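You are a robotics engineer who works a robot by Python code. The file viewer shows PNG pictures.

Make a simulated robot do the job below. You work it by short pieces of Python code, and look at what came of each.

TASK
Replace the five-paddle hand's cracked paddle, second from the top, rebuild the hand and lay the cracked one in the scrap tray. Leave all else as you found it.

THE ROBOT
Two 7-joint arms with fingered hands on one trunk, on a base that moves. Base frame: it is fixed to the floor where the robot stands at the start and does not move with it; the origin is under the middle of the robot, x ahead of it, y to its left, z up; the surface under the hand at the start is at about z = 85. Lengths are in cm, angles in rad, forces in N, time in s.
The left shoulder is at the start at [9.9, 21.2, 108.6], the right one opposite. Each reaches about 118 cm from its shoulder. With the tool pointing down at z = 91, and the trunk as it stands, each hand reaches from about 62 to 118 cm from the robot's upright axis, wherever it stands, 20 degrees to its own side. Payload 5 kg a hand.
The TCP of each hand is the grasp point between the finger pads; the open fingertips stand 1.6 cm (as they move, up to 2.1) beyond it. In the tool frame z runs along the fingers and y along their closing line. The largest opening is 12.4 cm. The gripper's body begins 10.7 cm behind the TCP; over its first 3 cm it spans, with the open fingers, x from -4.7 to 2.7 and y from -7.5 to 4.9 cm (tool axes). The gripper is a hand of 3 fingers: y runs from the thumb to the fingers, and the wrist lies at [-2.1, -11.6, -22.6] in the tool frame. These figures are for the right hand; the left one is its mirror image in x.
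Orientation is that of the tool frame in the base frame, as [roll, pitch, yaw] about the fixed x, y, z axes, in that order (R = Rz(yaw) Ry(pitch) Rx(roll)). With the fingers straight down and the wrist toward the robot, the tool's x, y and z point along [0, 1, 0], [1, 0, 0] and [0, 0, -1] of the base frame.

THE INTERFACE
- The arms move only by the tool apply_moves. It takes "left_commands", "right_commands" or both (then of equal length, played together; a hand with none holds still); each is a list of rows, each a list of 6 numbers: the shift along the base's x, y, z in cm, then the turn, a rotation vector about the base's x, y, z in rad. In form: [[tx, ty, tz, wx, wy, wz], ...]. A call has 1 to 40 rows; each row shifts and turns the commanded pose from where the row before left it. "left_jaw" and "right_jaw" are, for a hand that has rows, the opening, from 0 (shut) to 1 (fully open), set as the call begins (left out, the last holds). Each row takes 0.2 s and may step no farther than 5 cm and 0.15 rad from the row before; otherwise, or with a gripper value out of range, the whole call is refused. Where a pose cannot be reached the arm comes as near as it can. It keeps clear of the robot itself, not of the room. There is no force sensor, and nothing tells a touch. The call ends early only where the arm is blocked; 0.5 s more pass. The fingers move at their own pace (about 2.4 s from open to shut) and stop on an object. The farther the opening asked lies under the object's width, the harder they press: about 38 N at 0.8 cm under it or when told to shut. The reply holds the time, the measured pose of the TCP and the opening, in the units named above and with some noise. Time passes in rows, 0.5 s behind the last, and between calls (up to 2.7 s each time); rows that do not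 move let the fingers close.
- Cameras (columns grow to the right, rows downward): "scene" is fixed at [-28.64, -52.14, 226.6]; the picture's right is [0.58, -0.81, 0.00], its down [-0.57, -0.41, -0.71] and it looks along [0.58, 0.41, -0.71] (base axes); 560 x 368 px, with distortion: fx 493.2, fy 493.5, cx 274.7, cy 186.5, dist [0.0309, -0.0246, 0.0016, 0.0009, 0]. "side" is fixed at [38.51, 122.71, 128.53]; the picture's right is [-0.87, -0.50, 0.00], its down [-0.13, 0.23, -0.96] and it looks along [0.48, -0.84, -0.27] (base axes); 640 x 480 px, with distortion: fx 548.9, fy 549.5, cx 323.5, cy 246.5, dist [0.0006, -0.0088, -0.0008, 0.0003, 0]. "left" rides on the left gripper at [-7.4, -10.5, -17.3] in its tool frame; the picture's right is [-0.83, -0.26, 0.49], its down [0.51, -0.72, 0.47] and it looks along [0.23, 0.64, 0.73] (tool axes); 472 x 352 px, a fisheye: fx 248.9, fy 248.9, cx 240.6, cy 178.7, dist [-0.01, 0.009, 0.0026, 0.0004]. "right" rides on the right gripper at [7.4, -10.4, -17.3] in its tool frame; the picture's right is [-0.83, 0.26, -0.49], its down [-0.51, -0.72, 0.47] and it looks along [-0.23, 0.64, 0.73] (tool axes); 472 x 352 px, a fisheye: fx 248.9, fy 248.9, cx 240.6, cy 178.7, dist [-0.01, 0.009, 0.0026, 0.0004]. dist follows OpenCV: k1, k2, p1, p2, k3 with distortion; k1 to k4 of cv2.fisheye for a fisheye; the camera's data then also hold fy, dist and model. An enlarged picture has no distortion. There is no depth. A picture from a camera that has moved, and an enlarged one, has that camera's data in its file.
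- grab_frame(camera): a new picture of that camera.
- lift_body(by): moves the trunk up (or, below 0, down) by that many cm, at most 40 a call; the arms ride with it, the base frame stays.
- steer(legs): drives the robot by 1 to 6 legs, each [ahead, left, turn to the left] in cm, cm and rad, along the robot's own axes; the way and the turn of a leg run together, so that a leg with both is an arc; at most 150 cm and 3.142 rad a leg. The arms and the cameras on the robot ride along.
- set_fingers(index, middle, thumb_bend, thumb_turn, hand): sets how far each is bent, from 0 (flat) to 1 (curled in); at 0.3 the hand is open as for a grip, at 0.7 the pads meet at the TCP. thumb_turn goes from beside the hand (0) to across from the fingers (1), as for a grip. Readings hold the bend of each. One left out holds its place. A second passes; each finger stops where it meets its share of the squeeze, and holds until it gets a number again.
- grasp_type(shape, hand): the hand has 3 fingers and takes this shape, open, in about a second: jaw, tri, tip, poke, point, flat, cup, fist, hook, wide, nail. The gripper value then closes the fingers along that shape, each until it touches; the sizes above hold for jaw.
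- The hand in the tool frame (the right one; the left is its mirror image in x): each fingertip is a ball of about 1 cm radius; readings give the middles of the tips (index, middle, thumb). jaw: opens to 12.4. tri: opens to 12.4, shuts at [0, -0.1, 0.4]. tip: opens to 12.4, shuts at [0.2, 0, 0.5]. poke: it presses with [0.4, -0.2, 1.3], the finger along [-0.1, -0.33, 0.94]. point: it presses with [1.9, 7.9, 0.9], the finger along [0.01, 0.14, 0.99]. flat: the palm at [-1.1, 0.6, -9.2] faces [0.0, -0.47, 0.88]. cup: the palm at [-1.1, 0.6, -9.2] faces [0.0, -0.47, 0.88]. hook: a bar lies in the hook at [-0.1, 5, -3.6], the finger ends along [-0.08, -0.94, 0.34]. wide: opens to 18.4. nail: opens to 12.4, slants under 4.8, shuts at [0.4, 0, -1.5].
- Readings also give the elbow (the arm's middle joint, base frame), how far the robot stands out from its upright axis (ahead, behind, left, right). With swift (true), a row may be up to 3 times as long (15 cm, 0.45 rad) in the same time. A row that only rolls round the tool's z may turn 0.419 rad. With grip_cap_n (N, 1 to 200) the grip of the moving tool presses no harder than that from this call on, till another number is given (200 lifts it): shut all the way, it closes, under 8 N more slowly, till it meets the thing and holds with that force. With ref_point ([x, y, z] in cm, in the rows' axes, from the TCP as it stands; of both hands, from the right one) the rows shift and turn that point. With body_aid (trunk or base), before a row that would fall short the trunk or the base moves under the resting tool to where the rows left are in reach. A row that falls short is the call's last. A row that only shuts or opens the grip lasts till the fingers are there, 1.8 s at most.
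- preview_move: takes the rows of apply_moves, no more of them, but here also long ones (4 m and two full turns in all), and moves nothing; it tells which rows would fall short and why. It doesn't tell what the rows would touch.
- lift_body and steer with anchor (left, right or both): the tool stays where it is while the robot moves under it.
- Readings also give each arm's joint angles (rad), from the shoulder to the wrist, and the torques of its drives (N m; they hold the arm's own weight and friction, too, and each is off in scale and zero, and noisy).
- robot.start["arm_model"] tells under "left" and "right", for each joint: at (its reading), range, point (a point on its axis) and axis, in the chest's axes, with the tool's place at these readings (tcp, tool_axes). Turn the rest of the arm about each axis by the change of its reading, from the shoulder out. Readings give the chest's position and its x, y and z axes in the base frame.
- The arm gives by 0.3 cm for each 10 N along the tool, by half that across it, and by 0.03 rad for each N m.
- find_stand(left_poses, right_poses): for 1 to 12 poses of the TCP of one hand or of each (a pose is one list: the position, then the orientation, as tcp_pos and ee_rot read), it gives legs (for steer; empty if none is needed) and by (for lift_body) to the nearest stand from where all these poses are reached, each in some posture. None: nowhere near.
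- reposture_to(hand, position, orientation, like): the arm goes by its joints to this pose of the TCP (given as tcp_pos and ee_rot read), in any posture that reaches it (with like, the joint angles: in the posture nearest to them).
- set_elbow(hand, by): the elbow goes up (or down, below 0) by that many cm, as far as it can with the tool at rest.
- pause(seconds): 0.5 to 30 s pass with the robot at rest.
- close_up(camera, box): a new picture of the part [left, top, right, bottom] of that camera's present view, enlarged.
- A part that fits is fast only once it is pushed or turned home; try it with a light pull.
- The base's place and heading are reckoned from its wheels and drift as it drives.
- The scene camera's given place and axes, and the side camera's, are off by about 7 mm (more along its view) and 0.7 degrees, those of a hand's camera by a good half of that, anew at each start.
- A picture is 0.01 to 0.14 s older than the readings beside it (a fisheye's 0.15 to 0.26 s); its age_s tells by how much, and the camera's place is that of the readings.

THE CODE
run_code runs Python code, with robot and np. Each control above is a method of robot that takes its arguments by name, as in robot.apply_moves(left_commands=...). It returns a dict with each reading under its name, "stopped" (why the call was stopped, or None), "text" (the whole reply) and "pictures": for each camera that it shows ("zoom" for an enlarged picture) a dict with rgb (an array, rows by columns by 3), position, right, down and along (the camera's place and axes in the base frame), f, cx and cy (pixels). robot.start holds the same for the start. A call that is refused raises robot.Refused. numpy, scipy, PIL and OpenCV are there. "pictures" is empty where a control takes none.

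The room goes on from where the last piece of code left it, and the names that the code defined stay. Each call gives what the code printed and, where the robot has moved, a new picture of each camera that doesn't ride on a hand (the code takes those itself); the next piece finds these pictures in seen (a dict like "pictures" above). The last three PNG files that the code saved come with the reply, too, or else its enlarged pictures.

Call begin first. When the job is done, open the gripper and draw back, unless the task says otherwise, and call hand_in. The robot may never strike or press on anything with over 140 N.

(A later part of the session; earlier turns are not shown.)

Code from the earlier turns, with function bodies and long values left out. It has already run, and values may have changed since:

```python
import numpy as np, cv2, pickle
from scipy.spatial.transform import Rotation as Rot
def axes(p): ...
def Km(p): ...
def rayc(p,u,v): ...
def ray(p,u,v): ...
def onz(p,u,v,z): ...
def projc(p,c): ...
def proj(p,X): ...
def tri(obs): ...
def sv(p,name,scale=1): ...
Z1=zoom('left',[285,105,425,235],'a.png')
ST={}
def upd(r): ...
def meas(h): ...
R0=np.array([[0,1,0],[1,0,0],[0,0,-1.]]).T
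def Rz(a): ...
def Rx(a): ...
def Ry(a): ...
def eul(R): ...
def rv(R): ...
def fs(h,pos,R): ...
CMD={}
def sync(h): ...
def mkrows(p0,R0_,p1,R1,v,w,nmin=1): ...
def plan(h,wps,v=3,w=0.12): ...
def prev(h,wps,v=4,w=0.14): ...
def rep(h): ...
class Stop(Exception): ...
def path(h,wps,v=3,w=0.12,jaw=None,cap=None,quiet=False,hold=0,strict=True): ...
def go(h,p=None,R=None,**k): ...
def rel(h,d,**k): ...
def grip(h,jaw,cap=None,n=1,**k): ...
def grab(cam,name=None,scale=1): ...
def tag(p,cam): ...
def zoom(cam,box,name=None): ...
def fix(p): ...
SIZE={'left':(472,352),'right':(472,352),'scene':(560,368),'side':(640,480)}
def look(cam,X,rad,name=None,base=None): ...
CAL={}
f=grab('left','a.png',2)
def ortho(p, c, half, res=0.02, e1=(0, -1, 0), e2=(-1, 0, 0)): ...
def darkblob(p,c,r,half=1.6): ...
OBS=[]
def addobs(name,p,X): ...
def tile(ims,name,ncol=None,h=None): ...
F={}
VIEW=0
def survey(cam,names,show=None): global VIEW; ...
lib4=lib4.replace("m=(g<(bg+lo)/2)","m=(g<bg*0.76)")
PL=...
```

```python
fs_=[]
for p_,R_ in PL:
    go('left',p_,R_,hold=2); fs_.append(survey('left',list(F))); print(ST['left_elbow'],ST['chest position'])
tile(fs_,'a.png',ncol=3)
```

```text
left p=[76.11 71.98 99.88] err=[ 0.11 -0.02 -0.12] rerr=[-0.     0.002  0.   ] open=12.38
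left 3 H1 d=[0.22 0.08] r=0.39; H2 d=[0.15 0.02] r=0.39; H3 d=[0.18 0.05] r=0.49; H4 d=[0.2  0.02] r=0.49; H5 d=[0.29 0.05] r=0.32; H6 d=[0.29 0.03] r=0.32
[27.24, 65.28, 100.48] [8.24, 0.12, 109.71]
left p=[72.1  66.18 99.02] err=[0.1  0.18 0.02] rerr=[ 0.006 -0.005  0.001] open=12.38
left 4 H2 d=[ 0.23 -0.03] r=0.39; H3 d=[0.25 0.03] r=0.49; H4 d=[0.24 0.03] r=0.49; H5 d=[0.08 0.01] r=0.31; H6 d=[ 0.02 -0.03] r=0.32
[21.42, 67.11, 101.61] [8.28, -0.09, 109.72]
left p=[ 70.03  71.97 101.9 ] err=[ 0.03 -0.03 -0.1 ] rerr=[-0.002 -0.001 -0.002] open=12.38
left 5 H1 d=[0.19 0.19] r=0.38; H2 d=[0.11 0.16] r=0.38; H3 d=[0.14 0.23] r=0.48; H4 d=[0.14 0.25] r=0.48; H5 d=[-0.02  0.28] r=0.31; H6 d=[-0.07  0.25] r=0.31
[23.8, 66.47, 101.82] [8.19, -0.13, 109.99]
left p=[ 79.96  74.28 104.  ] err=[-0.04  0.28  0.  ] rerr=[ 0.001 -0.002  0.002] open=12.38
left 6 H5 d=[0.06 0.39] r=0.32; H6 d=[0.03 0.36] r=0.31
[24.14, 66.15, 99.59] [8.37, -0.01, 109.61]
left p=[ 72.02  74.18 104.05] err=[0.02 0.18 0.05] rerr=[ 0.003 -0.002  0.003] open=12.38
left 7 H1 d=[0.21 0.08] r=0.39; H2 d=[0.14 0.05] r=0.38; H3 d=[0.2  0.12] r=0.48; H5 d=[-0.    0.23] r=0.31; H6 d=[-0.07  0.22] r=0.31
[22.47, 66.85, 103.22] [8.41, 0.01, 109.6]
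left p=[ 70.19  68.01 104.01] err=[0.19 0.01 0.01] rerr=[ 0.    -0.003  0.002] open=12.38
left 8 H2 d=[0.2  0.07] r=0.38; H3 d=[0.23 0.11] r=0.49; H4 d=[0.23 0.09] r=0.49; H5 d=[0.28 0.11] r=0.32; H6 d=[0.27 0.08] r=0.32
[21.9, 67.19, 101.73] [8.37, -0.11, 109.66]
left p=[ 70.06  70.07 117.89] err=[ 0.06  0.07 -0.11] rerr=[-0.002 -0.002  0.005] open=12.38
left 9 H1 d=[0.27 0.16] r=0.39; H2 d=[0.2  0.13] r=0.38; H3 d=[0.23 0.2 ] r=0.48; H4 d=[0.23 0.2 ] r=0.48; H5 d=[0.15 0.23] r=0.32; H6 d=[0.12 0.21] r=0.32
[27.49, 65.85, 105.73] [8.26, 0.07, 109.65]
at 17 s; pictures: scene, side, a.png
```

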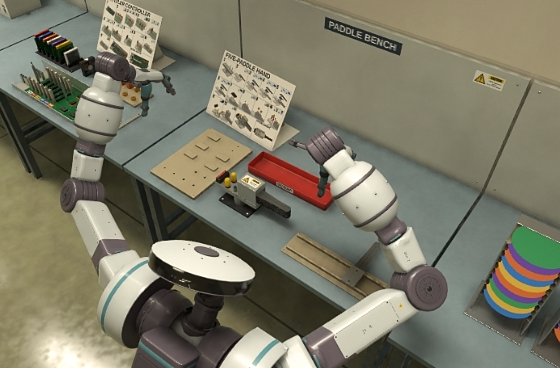

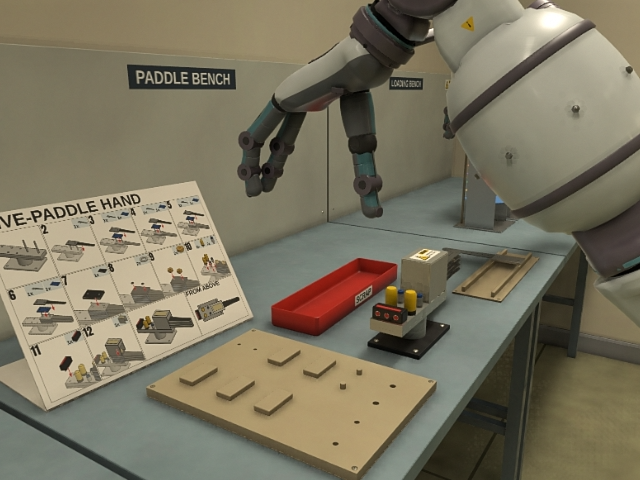

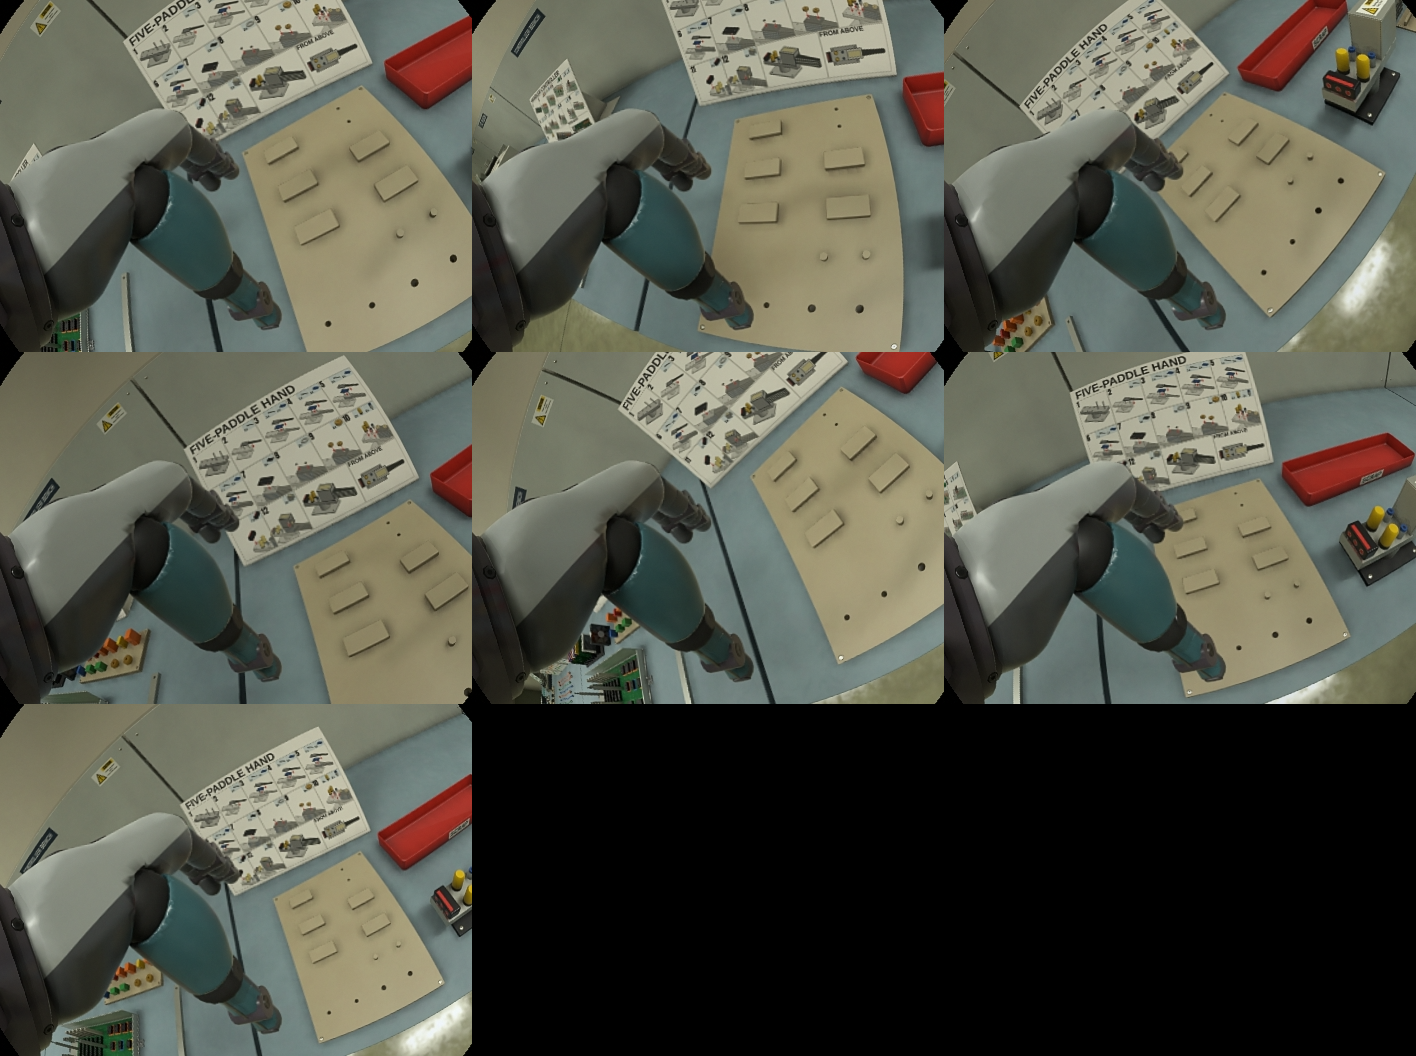

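```python
from scipy.optimize import least_squares
def BA(cams,obs=None,viewsig=None,verbose=True):
    obs=obs or [o for o in OBS if o['cam'] in cams]
    names=sorted({o['n'] for o in obs}); views=sorted({o['view'] for o in obs})
    x0=np.concatenate([CAL.get(c,np.zeros(6)) for c in cams]+[F[n][0] for n in names]+([np.zeros(6*len(views))] if viewsig else []))
    nc=6*len(cams); npn=nc+3*len(names)
    def res(x,full=False):
        r=[]
        for o in obs:
            c=x[6*cams.index(o['cam']):][:6].copy(); X=x[nc+3*names.index(o['n']):][:3]
            if viewsig: c+=x[npn+6*views.index(o['view']):][:6]
            A=Rot.from_rotvec(c[3:]).as_matrix()@o['ax0']; P=o['pos0']+o['ax0'].T@c[:3]
            d=A@(X-P); r.append(np.cross(o['c'],d))
        r=np.array(r)
        if full: return r
        pr=[x[6*i:6*i+6]/np.array([.4,.4,.4,.008,.008,.008])/(1 if cams[i] in('left','right') else 2) for i in range(len(cams))]
        if viewsig: pr.append(x[npn:]/np.tile([viewsig[0]]*3+[viewsig[1]]*3,len(views)))
        return np.concatenate([r.ravel()/0.015]+pr)
    s=least_squares(res,x0,x_scale='jac'); x=s.x; r=res(x,True)
    C=np.linalg.inv(s.jac.T@s.jac); sd=np.sqrt(np.diag(C))
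    if verbose:
        print('rms',np.sqrt((r**2).sum(1).mean()))
        for i,c in enumerate(cams): print(c,x[6*i:6*i+3],x[6*i+3:6*i+6]*1000,'sd',sd[6*i:6*i+3],sd[6*i+3:6*i+6]*1000)
        for i,n in enumerate(names): print(n,x[nc+3*i:nc+3*i+3],sd[nc+3*i:nc+3*i+3])
        for k,v in enumerate(views):
            print(v,np.round([np.linalg.norm(r[j]) for j,o in enumerate(obs) if o['view']==v],3), (x[npn+6*k:npn+6*k+6]*np.array([1,1,1,1e3,1e3,1e3]) if viewsig else ''))
    return {c:x[6*i:6*i+6] for i,c in enumerate(cams)},{n:x[nc+3*i:nc+3*i+3] for i,n in enumerate(names)}
OBS=[o for o in OBS if o['view']>1]
c,P=BA(['left'])
c,P=BA(['left'],viewsig=(0.03,0.001))
```

```text
rms 0.08187856960544465
left [-0.163 -0.168  0.108] [ 1.624  2.777 10.452] sd [0.021 0.019 0.017] [0.358 0.399 0.36 ]
H1 [66.75  70.267 86.472] [0.017 0.016 0.051]
H2 [66.519 64.763 86.598] [0.015 0.015 0.038]
H3 [66.309 59.261 86.659] [0.015 0.017 0.04 ]
H4 [66.085 53.773 86.703] [0.016 0.022 0.042]
H5 [91.468 54.302 86.574] [0.033 0.019 0.041]
H6 [95.099 54.164 86.563] [0.036 0.019 0.04 ]
2 [0.114 0.121 0.125 0.11  0.103 0.102] 
3 [0.017 0.052 0.073 0.101 0.154 0.164] 
4 [0.027 0.032 0.031 0.105 0.114] 
5 [0.045 0.051 0.063 0.067 0.095 0.103] 
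6 [0.033 0.036] 
7 [0.068 0.081 0.094 0.047 0.043] 
8 [0.066 0.058 0.036 0.041 0.043] 
9 [0.074 0.076 0.077 0.09  0.054 0.051] 
rms 0.008998465257853184
left [-0.157 -0.102  0.187] [ 1.706  5.212 10.773] sd [0.085 0.085 0.084] [1.755 1.98  2.227]
H1 [66.745 70.367 86.607] [0.076 0.071 0.118]
H2 [66.552 64.878 86.6  ] [0.076 0.074 0.11 ]
H3 [66.356 59.384 86.619] [0.078 0.077 0.115]
H4 [66.159 53.893 86.624] [0.082 0.083 0.123]
H5 [91.466 54.472 86.578] [0.1   0.079 0.133]
H6 [95.086 54.341 86.575] [0.108 0.082 0.137]
2 [0.007 0.011 0.012 0.014 0.012 0.014] [-0.005 -0.035  0.07  -0.077  1.09  -0.185]
3 [0.01  0.01  0.008 0.002 0.013 0.016] [ 0.018  0.032  0.083  1.622  0.263 -1.61 ]
4 [0.013 0.004 0.002 0.012 0.013] [-0.029 -0.043 -0.041 -1.68   0.655  1.97 ]
5 [0.002 0.004 0.006 0.011 0.008 0.012] [ 0.001 -0.002 -0.047 -0.6    0.523  0.872]
6 [0.003 0.005] [ 0.011  0.007 -0.007  0.323 -0.631 -0.203]
7 [0.01  0.005 0.012 0.006 0.008] [-0.012  0.041 -0.055  0.264 -0.651 -0.603]
8 [0.009 0.007 0.009 0.006 0.005] [ 0.012 -0.016  0.039 -0.495 -0.248 -0.085]
9 [0.006 0.005 0.005 0.005 0.005 0.009] [ 0.002  0.015 -0.043  0.668 -0.921  0.012]
at 17 s; pictures: none, as the robot has not moved
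```

```python
CAL['left']=c['left']
for n in P: F[n][0]=P[n]
go('left',[70,48,112],R0,hold=2)
f=grab('left'); V1=look('left',[70,33,95],11,'a.png',base=f); sv(f,'b.png',2)
```

```text
left p=[ 70.13  48.11 112.08] err=[0.13 0.11 0.08] rerr=[ 0.    -0.006  0.003] open=12.38
at 20 s; pictures: scene, side, a.png, b.png
```

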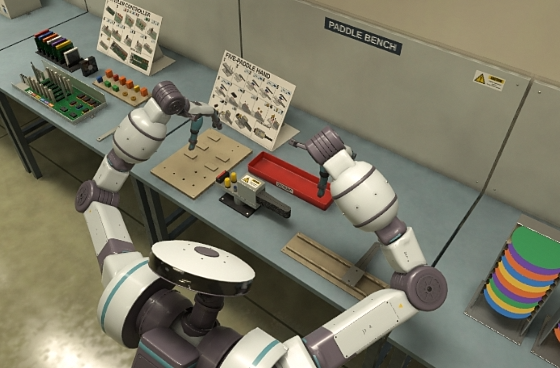

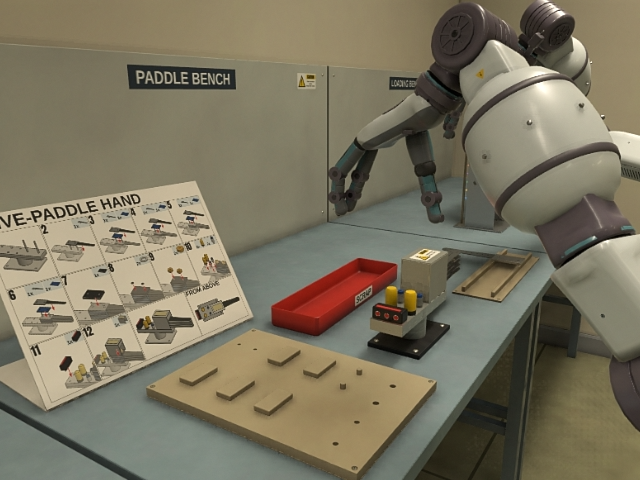

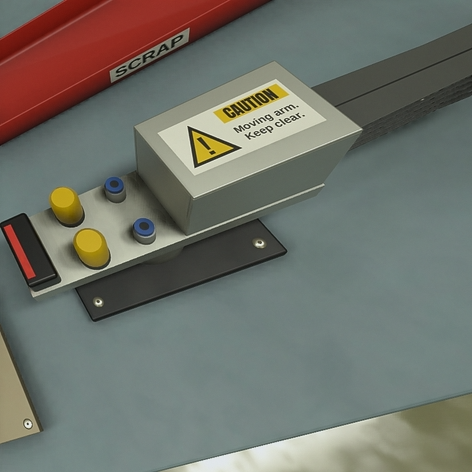

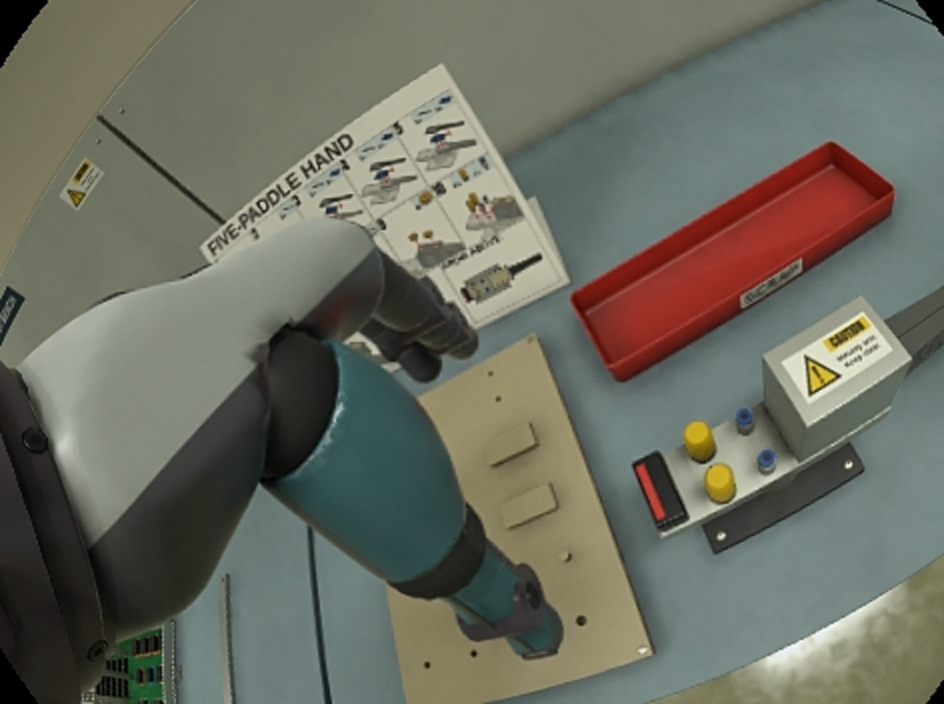

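```python
go('left',[70,31,109],R0,hold=2)
f=grab('left'); V2=look('left',[70,31,95],9,'a.png',base=f); sv(f,'b.png',2)
V2b=look('left',[70,19,95],7,'c.png',base=f)
```

```text
left p=[ 69.93  31.28 109.14] err=[-0.07  0.28  0.14] rerr=[-0.001 -0.006  0.003] open=12.38
at 21 s; pictures: scene, side, a.png, b.png, c.png
```

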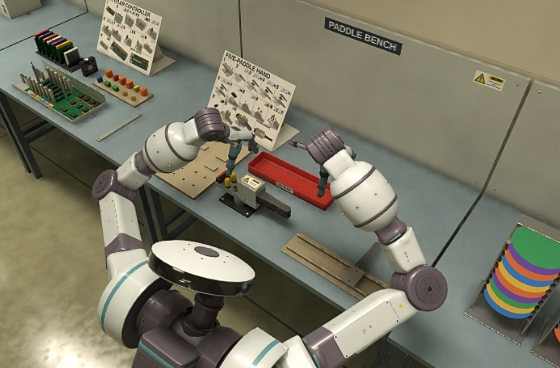

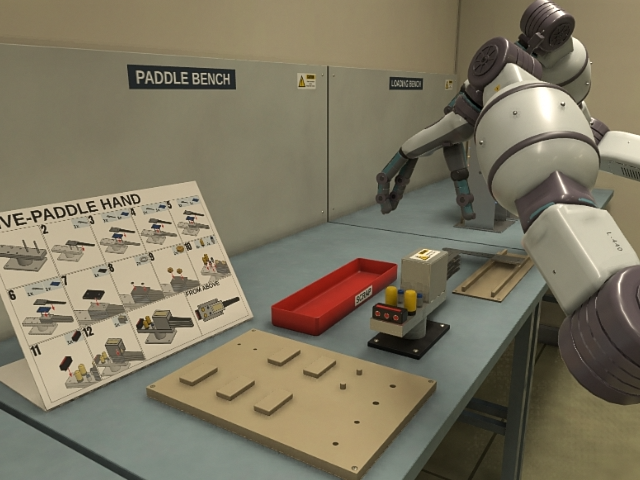

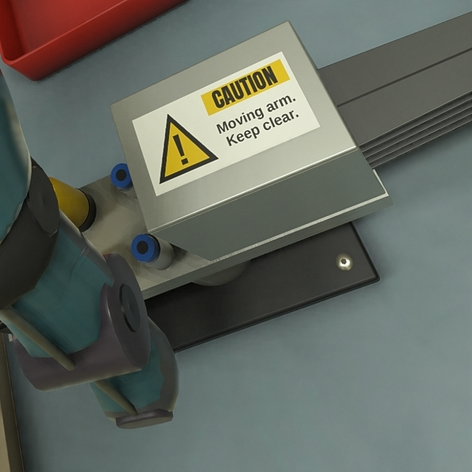

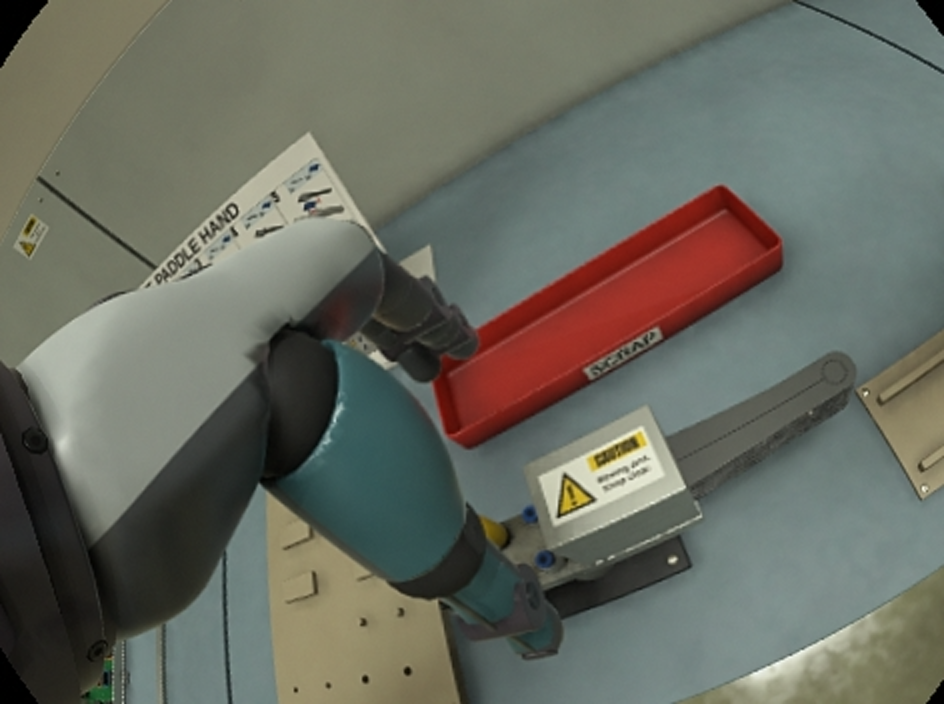

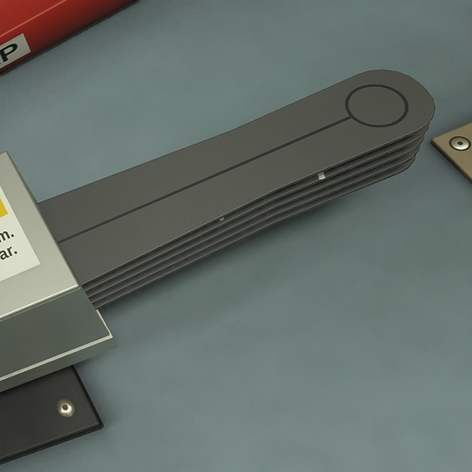

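```python
for Z in (Z1,):
    Z['cam']='left'; Z['pos0']=np.array(Z['position']); Z['ax0']=axes(Z); fix(Z)
q={'A':[(134,125),(110,104),(171,154)],'B':[(275,61),(289,20),(310,79)],'C':[(363,129),(358,148),(380,138)],'D':[(193,197),(148,232),(221,217)],
's2':[(259,243),(344,262),(318,293)],'b1':[(114,185),(121,175),(158,227)],'b2':[(144,228),(144,247),(185,266)],'s1':[(98,301),None,(147,369)],
'deckC':[(325,184),(389,195),(371,213)]}
G={}
for k,v in q.items():
    G[k],e=tri([(Z,*uv) for Z,uv in zip((V1,V2,Z1),v) if uv]); print(k,G[k],e)
print(G['A']-G['B'],G['D']-G['C'],G['A']-G['D'],G['B']-G['C'],G['s1']-G['s2'])
```

```text
A [73.86  32.357 99.681] [0.13 0.11 0.07]
B [73.449 23.842 99.8  ] [0.1  0.09 0.09]
C [67.774 24.054 99.803] [0.13 0.1  0.09]
D [68.178 32.609 99.664] [0.11 0.11 0.09]
s2 [67.037 27.547 86.212] [0.11 0.08 0.11]
b1 [72.863 34.731 94.371] [0.04 0.1  0.1 ]
b2 [69.308 34.852 94.196] [0.05 0.09 0.14]
s1 [67.622 40.105 86.059] [0.11 0.11]
deckC [67.685 23.956 92.349] [0.1  0.11 0.09]
[ 0.41   8.516 -0.119] [ 0.404  8.555 -0.139] [ 5.682 -0.252  0.017] [ 5.675 -0.212 -0.003] [ 0.585 12.557 -0.153]
at 21 s; pictures: none, as the robot has not moved
```

```python
INIT={'side':zoom('side',[360,243,467,323]),'scene':zoom('scene',[208,165,301,226]),'side_full':grab('side'),'scene_full':grab('scene')}
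go('left',[70,62,108],R0)
ims=[]
for shape,ops in (('jaw',[7,5.7,4.5,2]),('tip',[5.5,4.5,2,1]),('nail',[5.5,4.5,2,1])):
    upd(robot.grasp_type(shape=shape,hand='left'))
    for o in ops:
        grip('left',o/12.4,n=3,quiet=True)
        print(shape,o,ST['left_opening'],ST['left_fingertips'],ST['left_bend'])
        ims.append(look('side',[70,62,110],6.5))
tile(ims,'a.png',ncol=4,h=330)
```

```text
left p=[ 70.11  62.09 107.86] err=[ 0.11  0.09 -0.14] rerr=[-0.006 -0.004  0.   ] open=12.38
jaw 7 6.98 [[-0.84, 4.47, 0.53], [1.52, 4.36, 0.57], [0.0, -4.67, 0.39]] [0.47, 0.48, 0.48, 1.0]
jaw 5.7 5.7 [[-0.81, 3.82, 0.46], [1.5, 3.8, 0.48], [0.0, -3.94, 0.3]] [0.52, 0.52, 0.51, 1.0]
jaw 4.5 4.24 [[-0.76, 3.26, 0.53], [1.4, 3.2, 0.5], [-0.04, -3.3, 0.49]] [0.56, 0.55, 0.57, 1.0]
jaw 2 1.98 [[-0.77, 1.49, 0.28], [1.48, 1.74, 0.42], [-0.15, -1.53, 0.26]] [0.69, 0.65, 0.64, 1.0]
tip 5.5 5.55 [[0.05, 3.74, 0.53], [1.3, -0.54, -5.59], [0.04, -3.9, 0.42]] [0.51, 0.93, 0.52, 1.0]
tip 4.5 4.21 [[-0.16, 3.1, 0.53], [1.28, -0.41, -5.67], [0.09, -3.33, 0.47]] [0.55, 0.93, 0.57, 1.0]
tip 2 1.98 [[-0.24, 1.92, 0.54], [1.23, -0.44, -5.58], [-0.06, -2.1, 0.37]] [0.63, 0.93, 0.64, 1.0]
tip 1 1.0 [[-0.26, 1.54, 0.52], [1.33, -0.43, -5.75], [0.04, -1.58, 0.37]] [0.66, 0.93, 0.67, 1.0]
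nail 5.5 5.43 [[-0.18, 3.71, -0.91], [1.32, -0.45, -5.64], [-0.27, -3.79, -1.03]] [0.58, 0.93, 0.42, 1.0]
nail 4.5 4.45 [[-0.4, 3.19, -1.41], [1.35, -0.45, -5.76], [-0.22, -3.33, -1.62]] [0.66, 0.93, 0.46, 1.0]
nail 2 1.87 [[-0.49, 2.04, -1.4], [1.35, -0.45, -5.76], [-0.24, -2.08, -1.64]] [0.72, 0.93, 0.5, 1.0]
nail 1 0.86 [[-0.55, 1.56, -1.41], [1.35, -0.45, -5.76], [-0.3, -1.55, -1.54]] [0.74, 0.93, 0.5, 1.0]
at 47 s; pictures: scene, side, a.png
```

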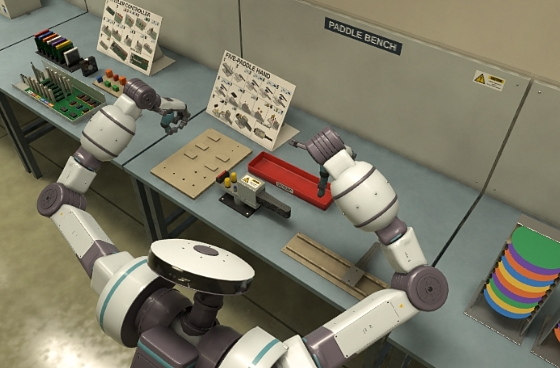

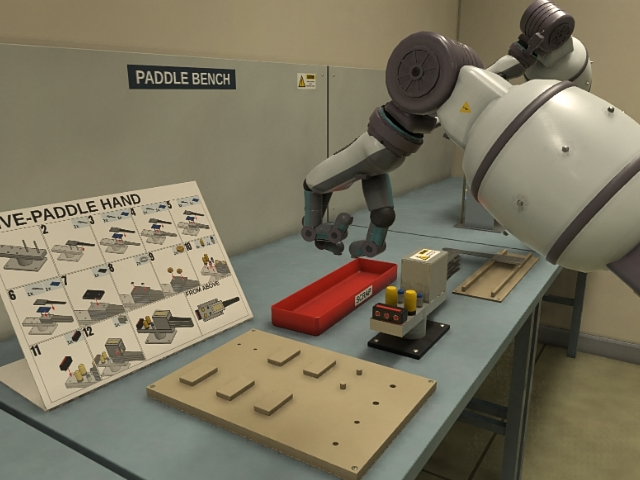

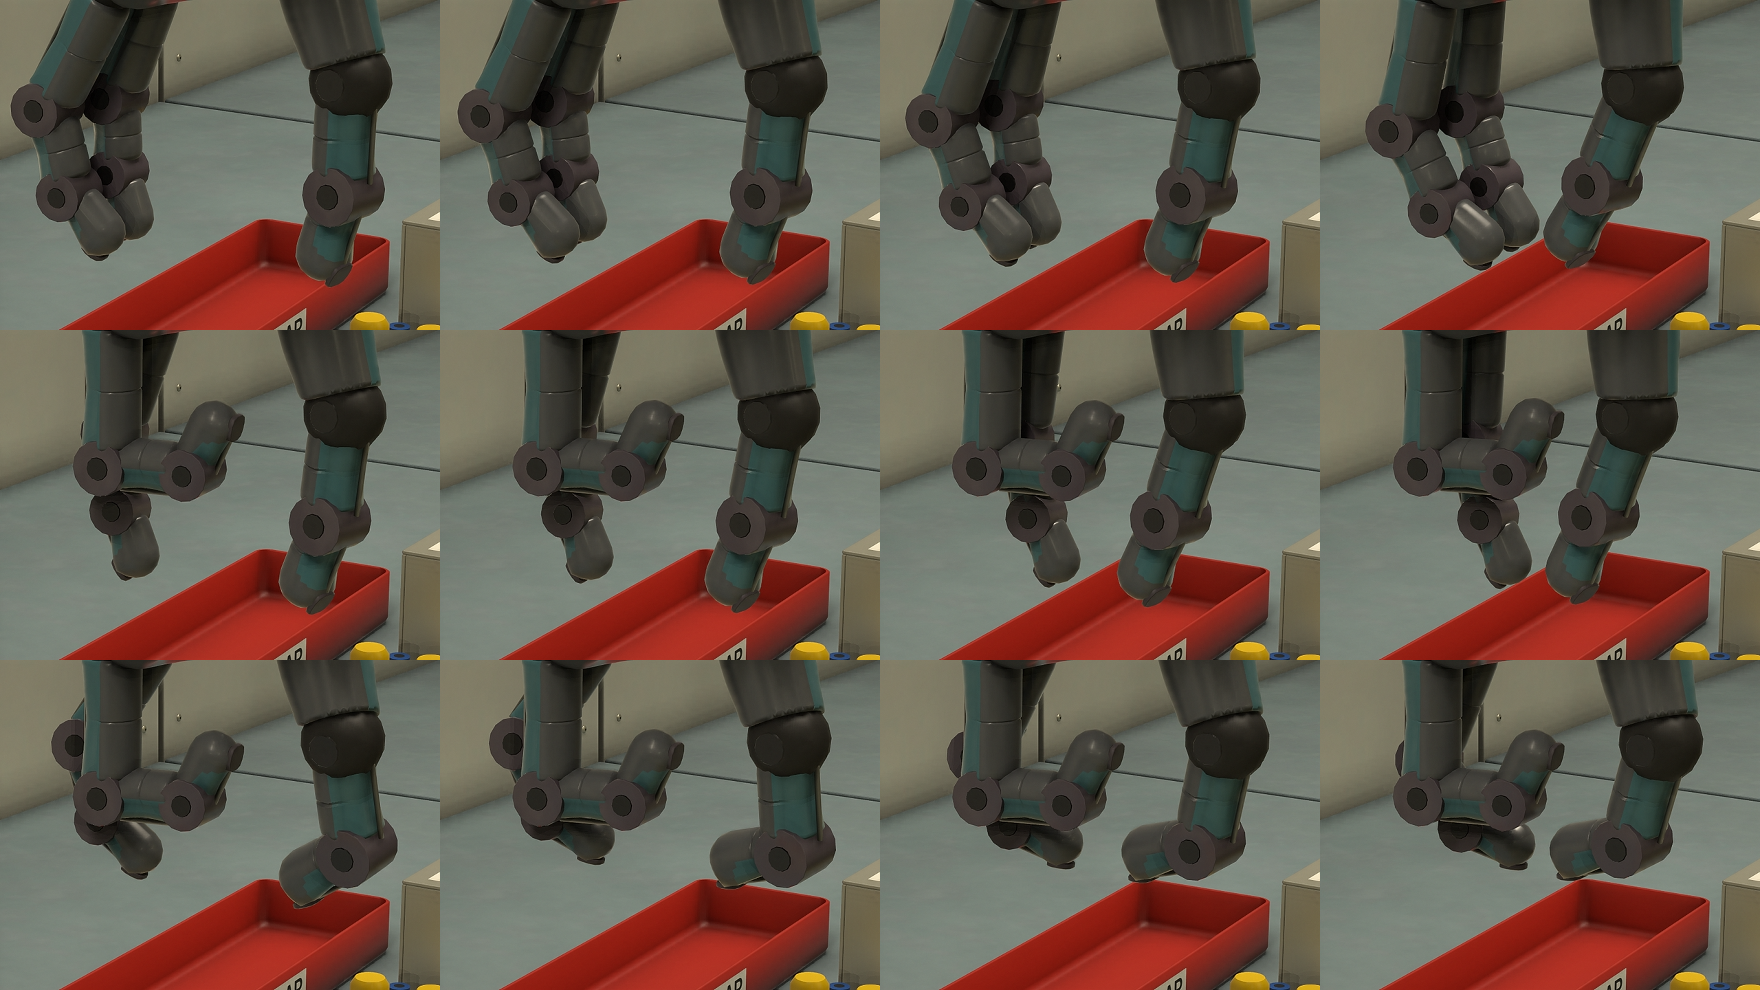

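```python
lib5=r'''
def settle(h,p,R,n=4,tol=0.025,rtol=0.002,quiet=False,gain=1.0,lim=0.45):
    p=np.array(p,float)
    for i in range(n):
        pm,Rm=meas(h); e=p-pm; a=rv(R@Rm.T)
        if not quiet: print('  settle',e,a*1000)
        if np.abs(e).max()<tol and np.abs(a).max()<rtol: break
        if np.abs(e).max()>lim or np.abs(a).max()>0.03: print('settle: large error'); break
        pc,Rc=CMD[h]
        go(h,pc+gain*e,Rot.from_rotvec(gain*a).as_matrix()@Rc,quiet=True)
    pm,Rm=meas(h); print(h,'at',pm,'off',pm-p,rv(Rm@R.T)*1000,'cmd off',CMD[h][0]-p)
'''
exec(lib5)
upd(robot.grasp_type(shape='jaw',hand='left'))
YAW=-0.046; RA=Rz(YAW)@R0
go('left',[70.8,28.0,105],RA,jaw=9/12.4)
settle('left',[70.8,28.0,105],RA,n=6)
print(ST['left_fingertips'],ST['left_joint torques'])
f=grab('left','a.png',2)
```

```text
left p=[ 70.76  28.2  105.05] err=[-0.04  0.2   0.05] rerr=[-0.    -0.002  0.003] open=8.90
  settle [ 0.04 -0.2  -0.05] [ 0.071  1.591 -3.204]
  settle [-0.17  0.17  0.08] [ 0.071  1.591 -3.204]
  settle [-0.05  0.04 -0.13] [-1.918  1.69   7.798]
  settle [ 0.07 -0.09  0.15] [ 2.704 -6.719 -3.194]
  settle [ 0.14  0.1  -0.06] [-2.926  1.724 -3.201]
  settle [-0.18 -0.1  -0.1 ] [-0.921  1.64   5.797]
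left at [ 70.79  27.94 104.88] off [-0.01 -0.06 -0.12] [-2.743  5.723  1.195] cmd off [-0.15 -0.08 -0.11]
[[-0.72, 5.36, 0.52], [1.49, 5.6, 0.49], [0.0, -5.59, 0.39]] [28.21, 7.15, 15.03, 2.25, -0.82, 0.98, -0.06]
at 54 s; pictures: scene, side, a.png
```

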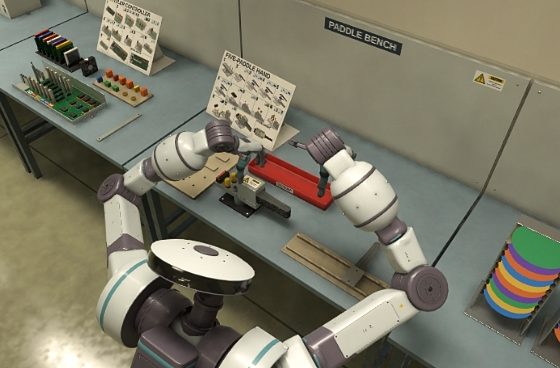

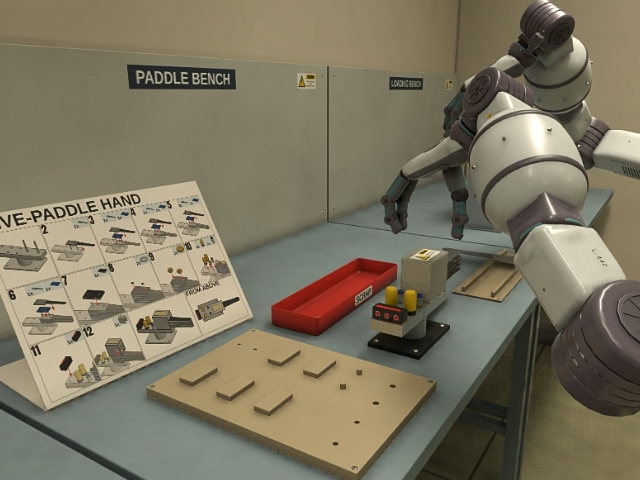

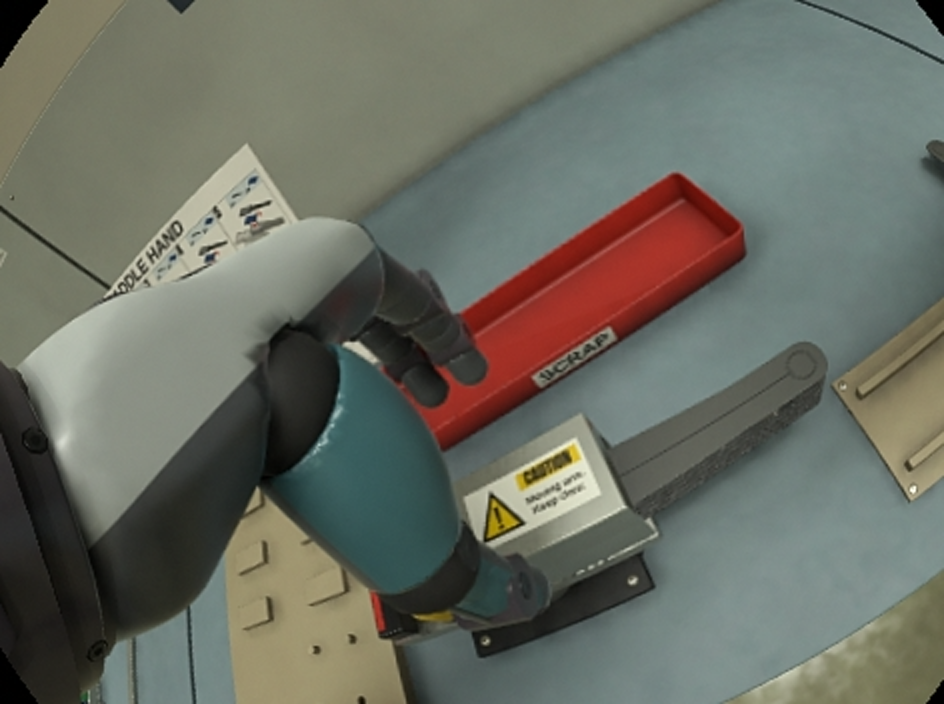

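```python
def line(h):
    p,R=meas(h); pc,Rc=CMD[h]
    print(pc,'err',p-pc,np.round(rv(R@Rc.T)*1000,1),ST[h+'_joint angles'],ST['chest position'])
for i in range(4):
    upd(robot.pause(seconds=0.7)); line('left')
print('zero rows')
for i in range(3):
    rel('left',[0,0,0],quiet=True); line('left')
for d in ([.05,0,0],[-.05,0,0],[0,.05,0],[0,-.05,0]):
    print(d)
    for i in range(5):
        rel('left',d,quiet=True); line('left')
```

```text
[ 70.65  27.92 104.89] err [ 0.14  0.02 -0.  ] [0.2 4.2 0.4] [1.866, 0.984, -0.705, 2.053, 1.155, -1.747, 0.771] [8.23, -0.0, 110.05]
[ 70.65  27.92 104.89] err [ 0.14  0.01 -0.  ] [0.2 4.2 0.4] [1.866, 0.984, -0.705, 2.053, 1.155, -1.747, 0.771] [8.23, -0.0, 110.05]
[ 70.65  27.92 104.89] err [ 0.14  0.01 -0.  ] [0.2 4.2 0.4] [1.866, 0.984, -0.705, 2.053, 1.155, -1.747, 0.771] [8.23, -0.0, 110.05]
[ 70.65  27.92 104.89] err [ 0.14  0.02 -0.  ] [0.2 4.2 0.4] [1.866, 0.984, -0.705, 2.053, 1.155, -1.747, 0.771] [8.23, -0.0, 110.05]
zero rows
[ 70.65  27.92 104.89] err [ 0.14  0.02 -0.  ] [0.2 4.2 0.4] [1.866, 0.984, -0.705, 2.053, 1.155, -1.747, 0.771] [8.23, -0.0, 110.05]
[ 70.65  27.92 104.89] err [ 0.14  0.02 -0.  ] [0.2 4.2 0.4] [1.866, 0.984, -0.705, 2.053, 1.155, -1.747, 0.771] [8.23, -0.0, 110.05]
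[ 70.65  27.92 104.89] err [ 0.14  0.01 -0.  ] [0.2 4.2 0.4] [1.866, 0.984, -0.705, 2.053, 1.155, -1.747, 0.771] [8.23, -0.0, 110.05]
[0.05, 0, 0]
[ 70.7   27.92 104.89] err [ 0.09  0.01 -0.  ] [0.2 4.2 0.4] [1.866, 0.984, -0.705, 2.053, 1.155, -1.747, 0.771] [8.23, -0.0, 110.05]
[ 70.75  27.92 104.89] err [ 0.04  0.02 -0.  ] [0.2 4.2 0.4] [1.866, 0.984, -0.705, 2.053, 1.155, -1.747, 0.771] [8.23, -0.0, 110.05]
[ 70.8   27.92 104.89] err [-0.01  0.02 -0.  ] [0.2 4.2 0.4] [1.866, 0.984, -0.705, 2.053, 1.155, -1.747, 0.771] [8.23, -0.0, 110.05]
[ 70.85  27.92 104.89] err [0.14 0.11 0.06] [0.2 4.2 0.4] [1.866, 0.983, -0.707, 2.049, 1.154, -1.747, 0.77] [8.23, -0.0, 110.05]
[ 70.9   27.92 104.89] err [0.19 0.12 0.08] [0.2 4.2 0.4] [1.866, 0.983, -0.707, 2.047, 1.154, -1.745, 0.768] [8.22, -0.0, 110.05]
[-0.05, 0, 0]
[ 70.85  27.92 104.89] err [ 0.06 -0.01 -0.03] [0.2 4.2 0.4] [1.866, 0.983, -0.707, 2.049, 1.154, -1.745, 0.77] [8.22, -0.0, 110.05]
[ 70.8   27.92 104.89] err [0.13 0.14 0.12] [0.2 4.2 0.4] [1.866, 0.984, -0.705, 2.051, 1.155, -1.745, 0.77] [8.23, -0.0, 110.05]
[ 70.75  27.92 104.89] err [0.11 0.04 0.09] [0.2 4.2 0.4] [1.866, 0.984, -0.705, 2.053, 1.155, -1.747, 0.771] [8.23, -0.0, 110.05]
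[ 70.7   27.92 104.89] err [0.15 0.05 0.09] [0.2 4.2 0.4] [1.866, 0.984, -0.705, 2.053, 1.155, -1.747, 0.771] [8.23, -0.0, 110.05]
[ 70.65  27.92 104.89] err [0.2  0.05 0.09] [0.2 4.2 0.4] [1.866, 0.984, -0.705, 2.053, 1.155, -1.747, 0.771] [8.23, -0.0, 110.05]
[0, 0.05, 0]
[ 70.65  27.97 104.89] err [0.04 0.16 0.04] [0.2 4.2 0.4] [1.866, 0.986, -0.703, 2.053, 1.157, -1.747, 0.77] [8.23, -0.0, 110.05]
[ 70.65  28.02 104.89] err [0.05 0.19 0.07] [0.2 4.2 0.4] [1.864, 0.99, -0.703, 2.054, 1.157, -1.745, 0.77] [8.23, -0.0, 110.05]
[ 70.65  28.07 104.89] err [0.08 0.11 0.06] [0.2 4.2 0.4] [1.864, 0.988, -0.703, 2.054, 1.157, -1.747, 0.77] [8.23, -0.0, 110.05]
[ 70.65  28.12 104.89] err [0.05 0.17 0.15] [0.2 4.2 0.4] [1.862, 0.99, -0.702, 2.053, 1.159, -1.745, 0.768] [8.22, 0.01, 110.05]
[ 70.65  28.17 104.89] err [0.05 0.12 0.14] [0.2 4.2 0.4] [1.862, 0.99, -0.702, 2.053, 1.159, -1.745, 0.768] [8.23, -0.0, 110.05]
[0, -0.05, 0]
[ 70.65  28.12 104.89] err [0.05 0.17 0.13] [0.2 4.2 0.4] [1.862, 0.99, -0.702, 2.053, 1.159, -1.745, 0.768] [8.23, -0.0, 110.05]
[ 70.65  28.07 104.89] err [ 0.11 -0.02  0.04] [0.2 4.2 0.4] [1.864, 0.988, -0.703, 2.054, 1.157, -1.747, 0.77] [8.22, -0.0, 110.05]
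[ 70.65  28.02 104.89] err [0.12 0.05 0.04] [0.2 4.2 0.4] [1.864, 0.988, -0.703, 2.054, 1.157, -1.747, 0.77] [8.23, -0.0, 110.05]
[ 70.65  27.97 104.89] err [0.11 0.1  0.05] [0.2 4.2 0.4] [1.864, 0.986, -0.703, 2.053, 1.155, -1.747, 0.77] [8.23, -0.0, 110.05]
[ 70.65  27.92 104.89] err [0.11 0.15 0.06] [0.2 4.2 0.4] [1.864, 0.986, -0.703, 2.053, 1.155, -1.747, 0.77] [8.22, -0.0, 110.05]
at 65 s; pictures: scene, side
```

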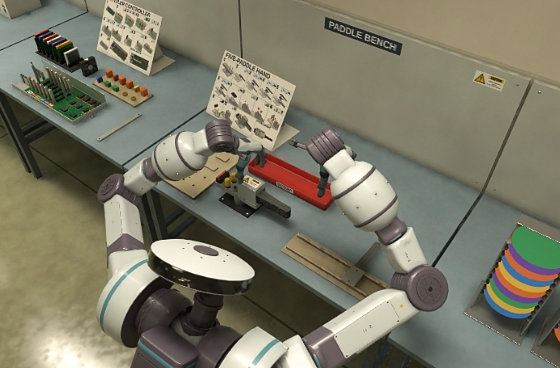

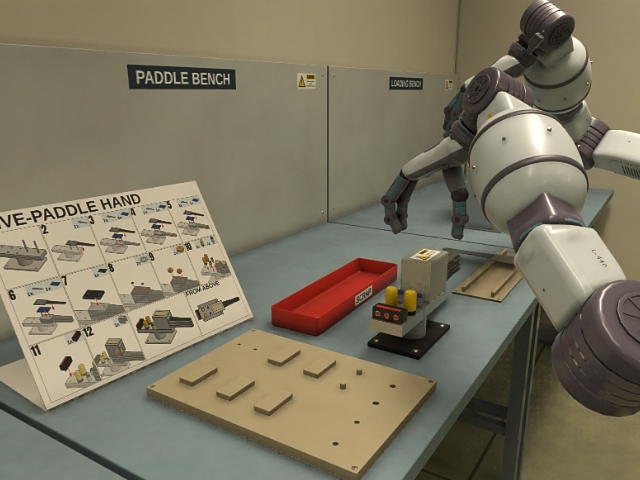

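```python
box=[240,215,310,285]
p0=zoom('left',box)
Xc=np.array([70.8,27.5,99.7])
def ov(p):
    q=dict(p0); q['rgb']=p['rgb']; im,_=ortho(q,Xc,(2.4,1.7),res=0.015); return im
i0=ov(p0); sv(i0,'a.png')
def shift(i0,i1):
    a=cv2.cvtColor(i0,cv2.COLOR_RGB2GRAY).astype(np.float32); b=cv2.cvtColor(i1,cv2.COLOR_RGB2GRAY).astype(np.float32)
    (dx,dy),_=cv2.phaseCorrelate(a,b,cv2.createHanningWindow(a.shape[::-1],cv2.CV_32F))
    return np.array([dy,dx])*0.015
c0=CMD['left'][0].copy(); m0=meas('left')[0]
for d in ([.04,0,0],[-.04,0,0],[0,.04,0],[0,-.04,0]):
    for i in range(7):
        rel('left',d,quiet=True); p=zoom('left',box)
        pred=proj(p,Xc); pm=(Xc-onz(p0,*pred,99.7))[:2]
        print('cmd',(CMD['left'][0]-c0)[:2],'true',shift(i0,ov(p)),'from reading',pm,'meas',meas('left')[0]-m0,ST['left_ee_rot'])
```

```text
cmd [0.04 0.  ] true [-0.002  0.014] from reading [ 0.006 -0.012] meas [0.01 0.   0.  ] [-3.136, 0.003, 1.526]
cmd [0.08 0.  ] true [-0.001  0.008] from reading [ 0.006 -0.002] meas [0. 0. 0.] [-3.136, 0.003, 1.526]
cmd [0.12 0.  ] true [-0.002  0.008] from reading [ 0.083 -0.01 ] meas [ 0.32  0.03 -0.01] [-3.136, 0.003, 1.526]
cmd [0.16 0.  ] true [0.083 0.061] from reading [ 0.26  -0.074] meas [ 0.19 -0.12  0.02] [-3.136, 0.003, 1.526]
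cmd [0.2 0. ] true [ 0.144 -0.018] from reading [ 0.263 -0.061] meas [ 0.19 -0.12  0.02] [-3.136, 0.003, 1.526]
cmd [0.24 0.  ] true [ 0.147 -0.019] from reading [ 0.304 -0.16 ] meas [ 0.33 -0.09 -0.08] [-3.136, 0.003, 1.526]
cmd [0.28 0.  ] true [ 0.205 -0.086] from reading [ 0.244 -0.248] meas [ 0.36 -0.11 -0.08] [-3.136, 0.003, 1.526]
cmd [0.24 0.  ] true [ 0.292 -0.026] from reading [ 0.244 -0.249] meas [ 0.36 -0.11 -0.08] [-3.136, 0.003, 1.526]
cmd [0.2 0. ] true [ 0.283 -0.033] from reading [ 0.223 -0.115] meas [ 0.12  0.   -0.01] [-3.136, 0.003, 1.526]
cmd [0.16 0.  ] true [ 0.142 -0.005] from reading [ 0.224 -0.118] meas [ 0.2   0.03 -0.25] [-3.136, 0.003, 1.526]
cmd [0.12 0.  ] true [ 0.096 -0.034] from reading [ 0.221 -0.105] meas [ 0.18  0.03 -0.25] [-3.136, 0.003, 1.526]
cmd [0.08 0.  ] true [0.005 0.036] from reading [-0.057 -0.221] meas [0.12 0.07 0.1 ] [-3.136, 0.003, 1.526]
cmd [0.04 0.  ] true [0.015 0.024] from reading [-0.042 -0.206] meas [0.14 0.09 0.07] [-3.136, 0.003, 1.526]
cmd [0. 0.] true [-0.122  0.056] from reading [-0.079 -0.097] meas [ 0.09  0.02 -0.05] [-3.136, 0.003, 1.526]
cmd [0.   0.04] true [-0.069  0.042] from reading [-0.055 -0.107] meas [ 0.12  0.   -0.06] [-3.136, 0.003, 1.526]
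cmd [0.   0.08] true [-0.066  0.038] from reading [-0.054 -0.106] meas [ 0.11  0.01 -0.05] [-3.136, 0.003, 1.526]
cmd [0.   0.12] true [-0.062  0.044] from reading [-0.23  -0.067] meas [0.12 0.12 0.04] [-3.136, 0.003, 1.526]
cmd [0.   0.16] true [-0.121  0.112] from reading [-0.028  0.131] meas [ 0.    0.22 -0.06] [-3.136, 0.003, 1.526]
cmd [0.  0.2] true [-0.036  0.184] from reading [-0.026  0.134] meas [-0.01  0.22 -0.05] [-3.136, 0.003, 1.526]
cmd [0.   0.24] true [-0.038  0.173] from reading [-0.027  0.132] meas [-0.01  0.21 -0.05] [-3.136, 0.003, 1.526]
cmd [0.   0.28] true [-0.038  0.178] from reading [-0.108  0.242] meas [ 0.15  0.3  -0.04] [-3.136, 0.003, 1.526]
cmd [0.   0.24] true [-0.01   0.323] from reading [-0.098  0.241] meas [ 0.15  0.3  -0.04] [-3.136, 0.003, 1.526]
cmd [0.  0.2] true [-0.014  0.316] from reading [0.    0.068] meas [-0.04  0.16 -0.07] [-3.136, 0.003, 1.526]
cmd [0.   0.16] true [-0.033  0.167] from reading [0.001 0.071] meas [-0.04  0.16 -0.07] [-3.136, 0.003, 1.526]
cmd [0.   0.12] true [-0.037  0.178] from reading [0.009 0.071] meas [-0.03  0.15 -0.06] [-3.136, 0.003, 1.526]
cmd [0.   0.08] true [-0.031  0.18 ] from reading [-0.011 -0.076] meas [ 0.   -0.02 -0.05] [-3.136, 0.003, 1.526]
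cmd [0.   0.04] true [-0.053  0.026] from reading [-0.011 -0.074] meas [ 0.   -0.01 -0.04] [-3.136, 0.003, 1.526]
cmd [0. 0.] true [-0.058  0.036] from reading [-0.008 -0.077] meas [ 0.01 -0.02 -0.04] [-3.136, 0.003, 1.526]
at 76 s; pictures: scene, side, a.png
```

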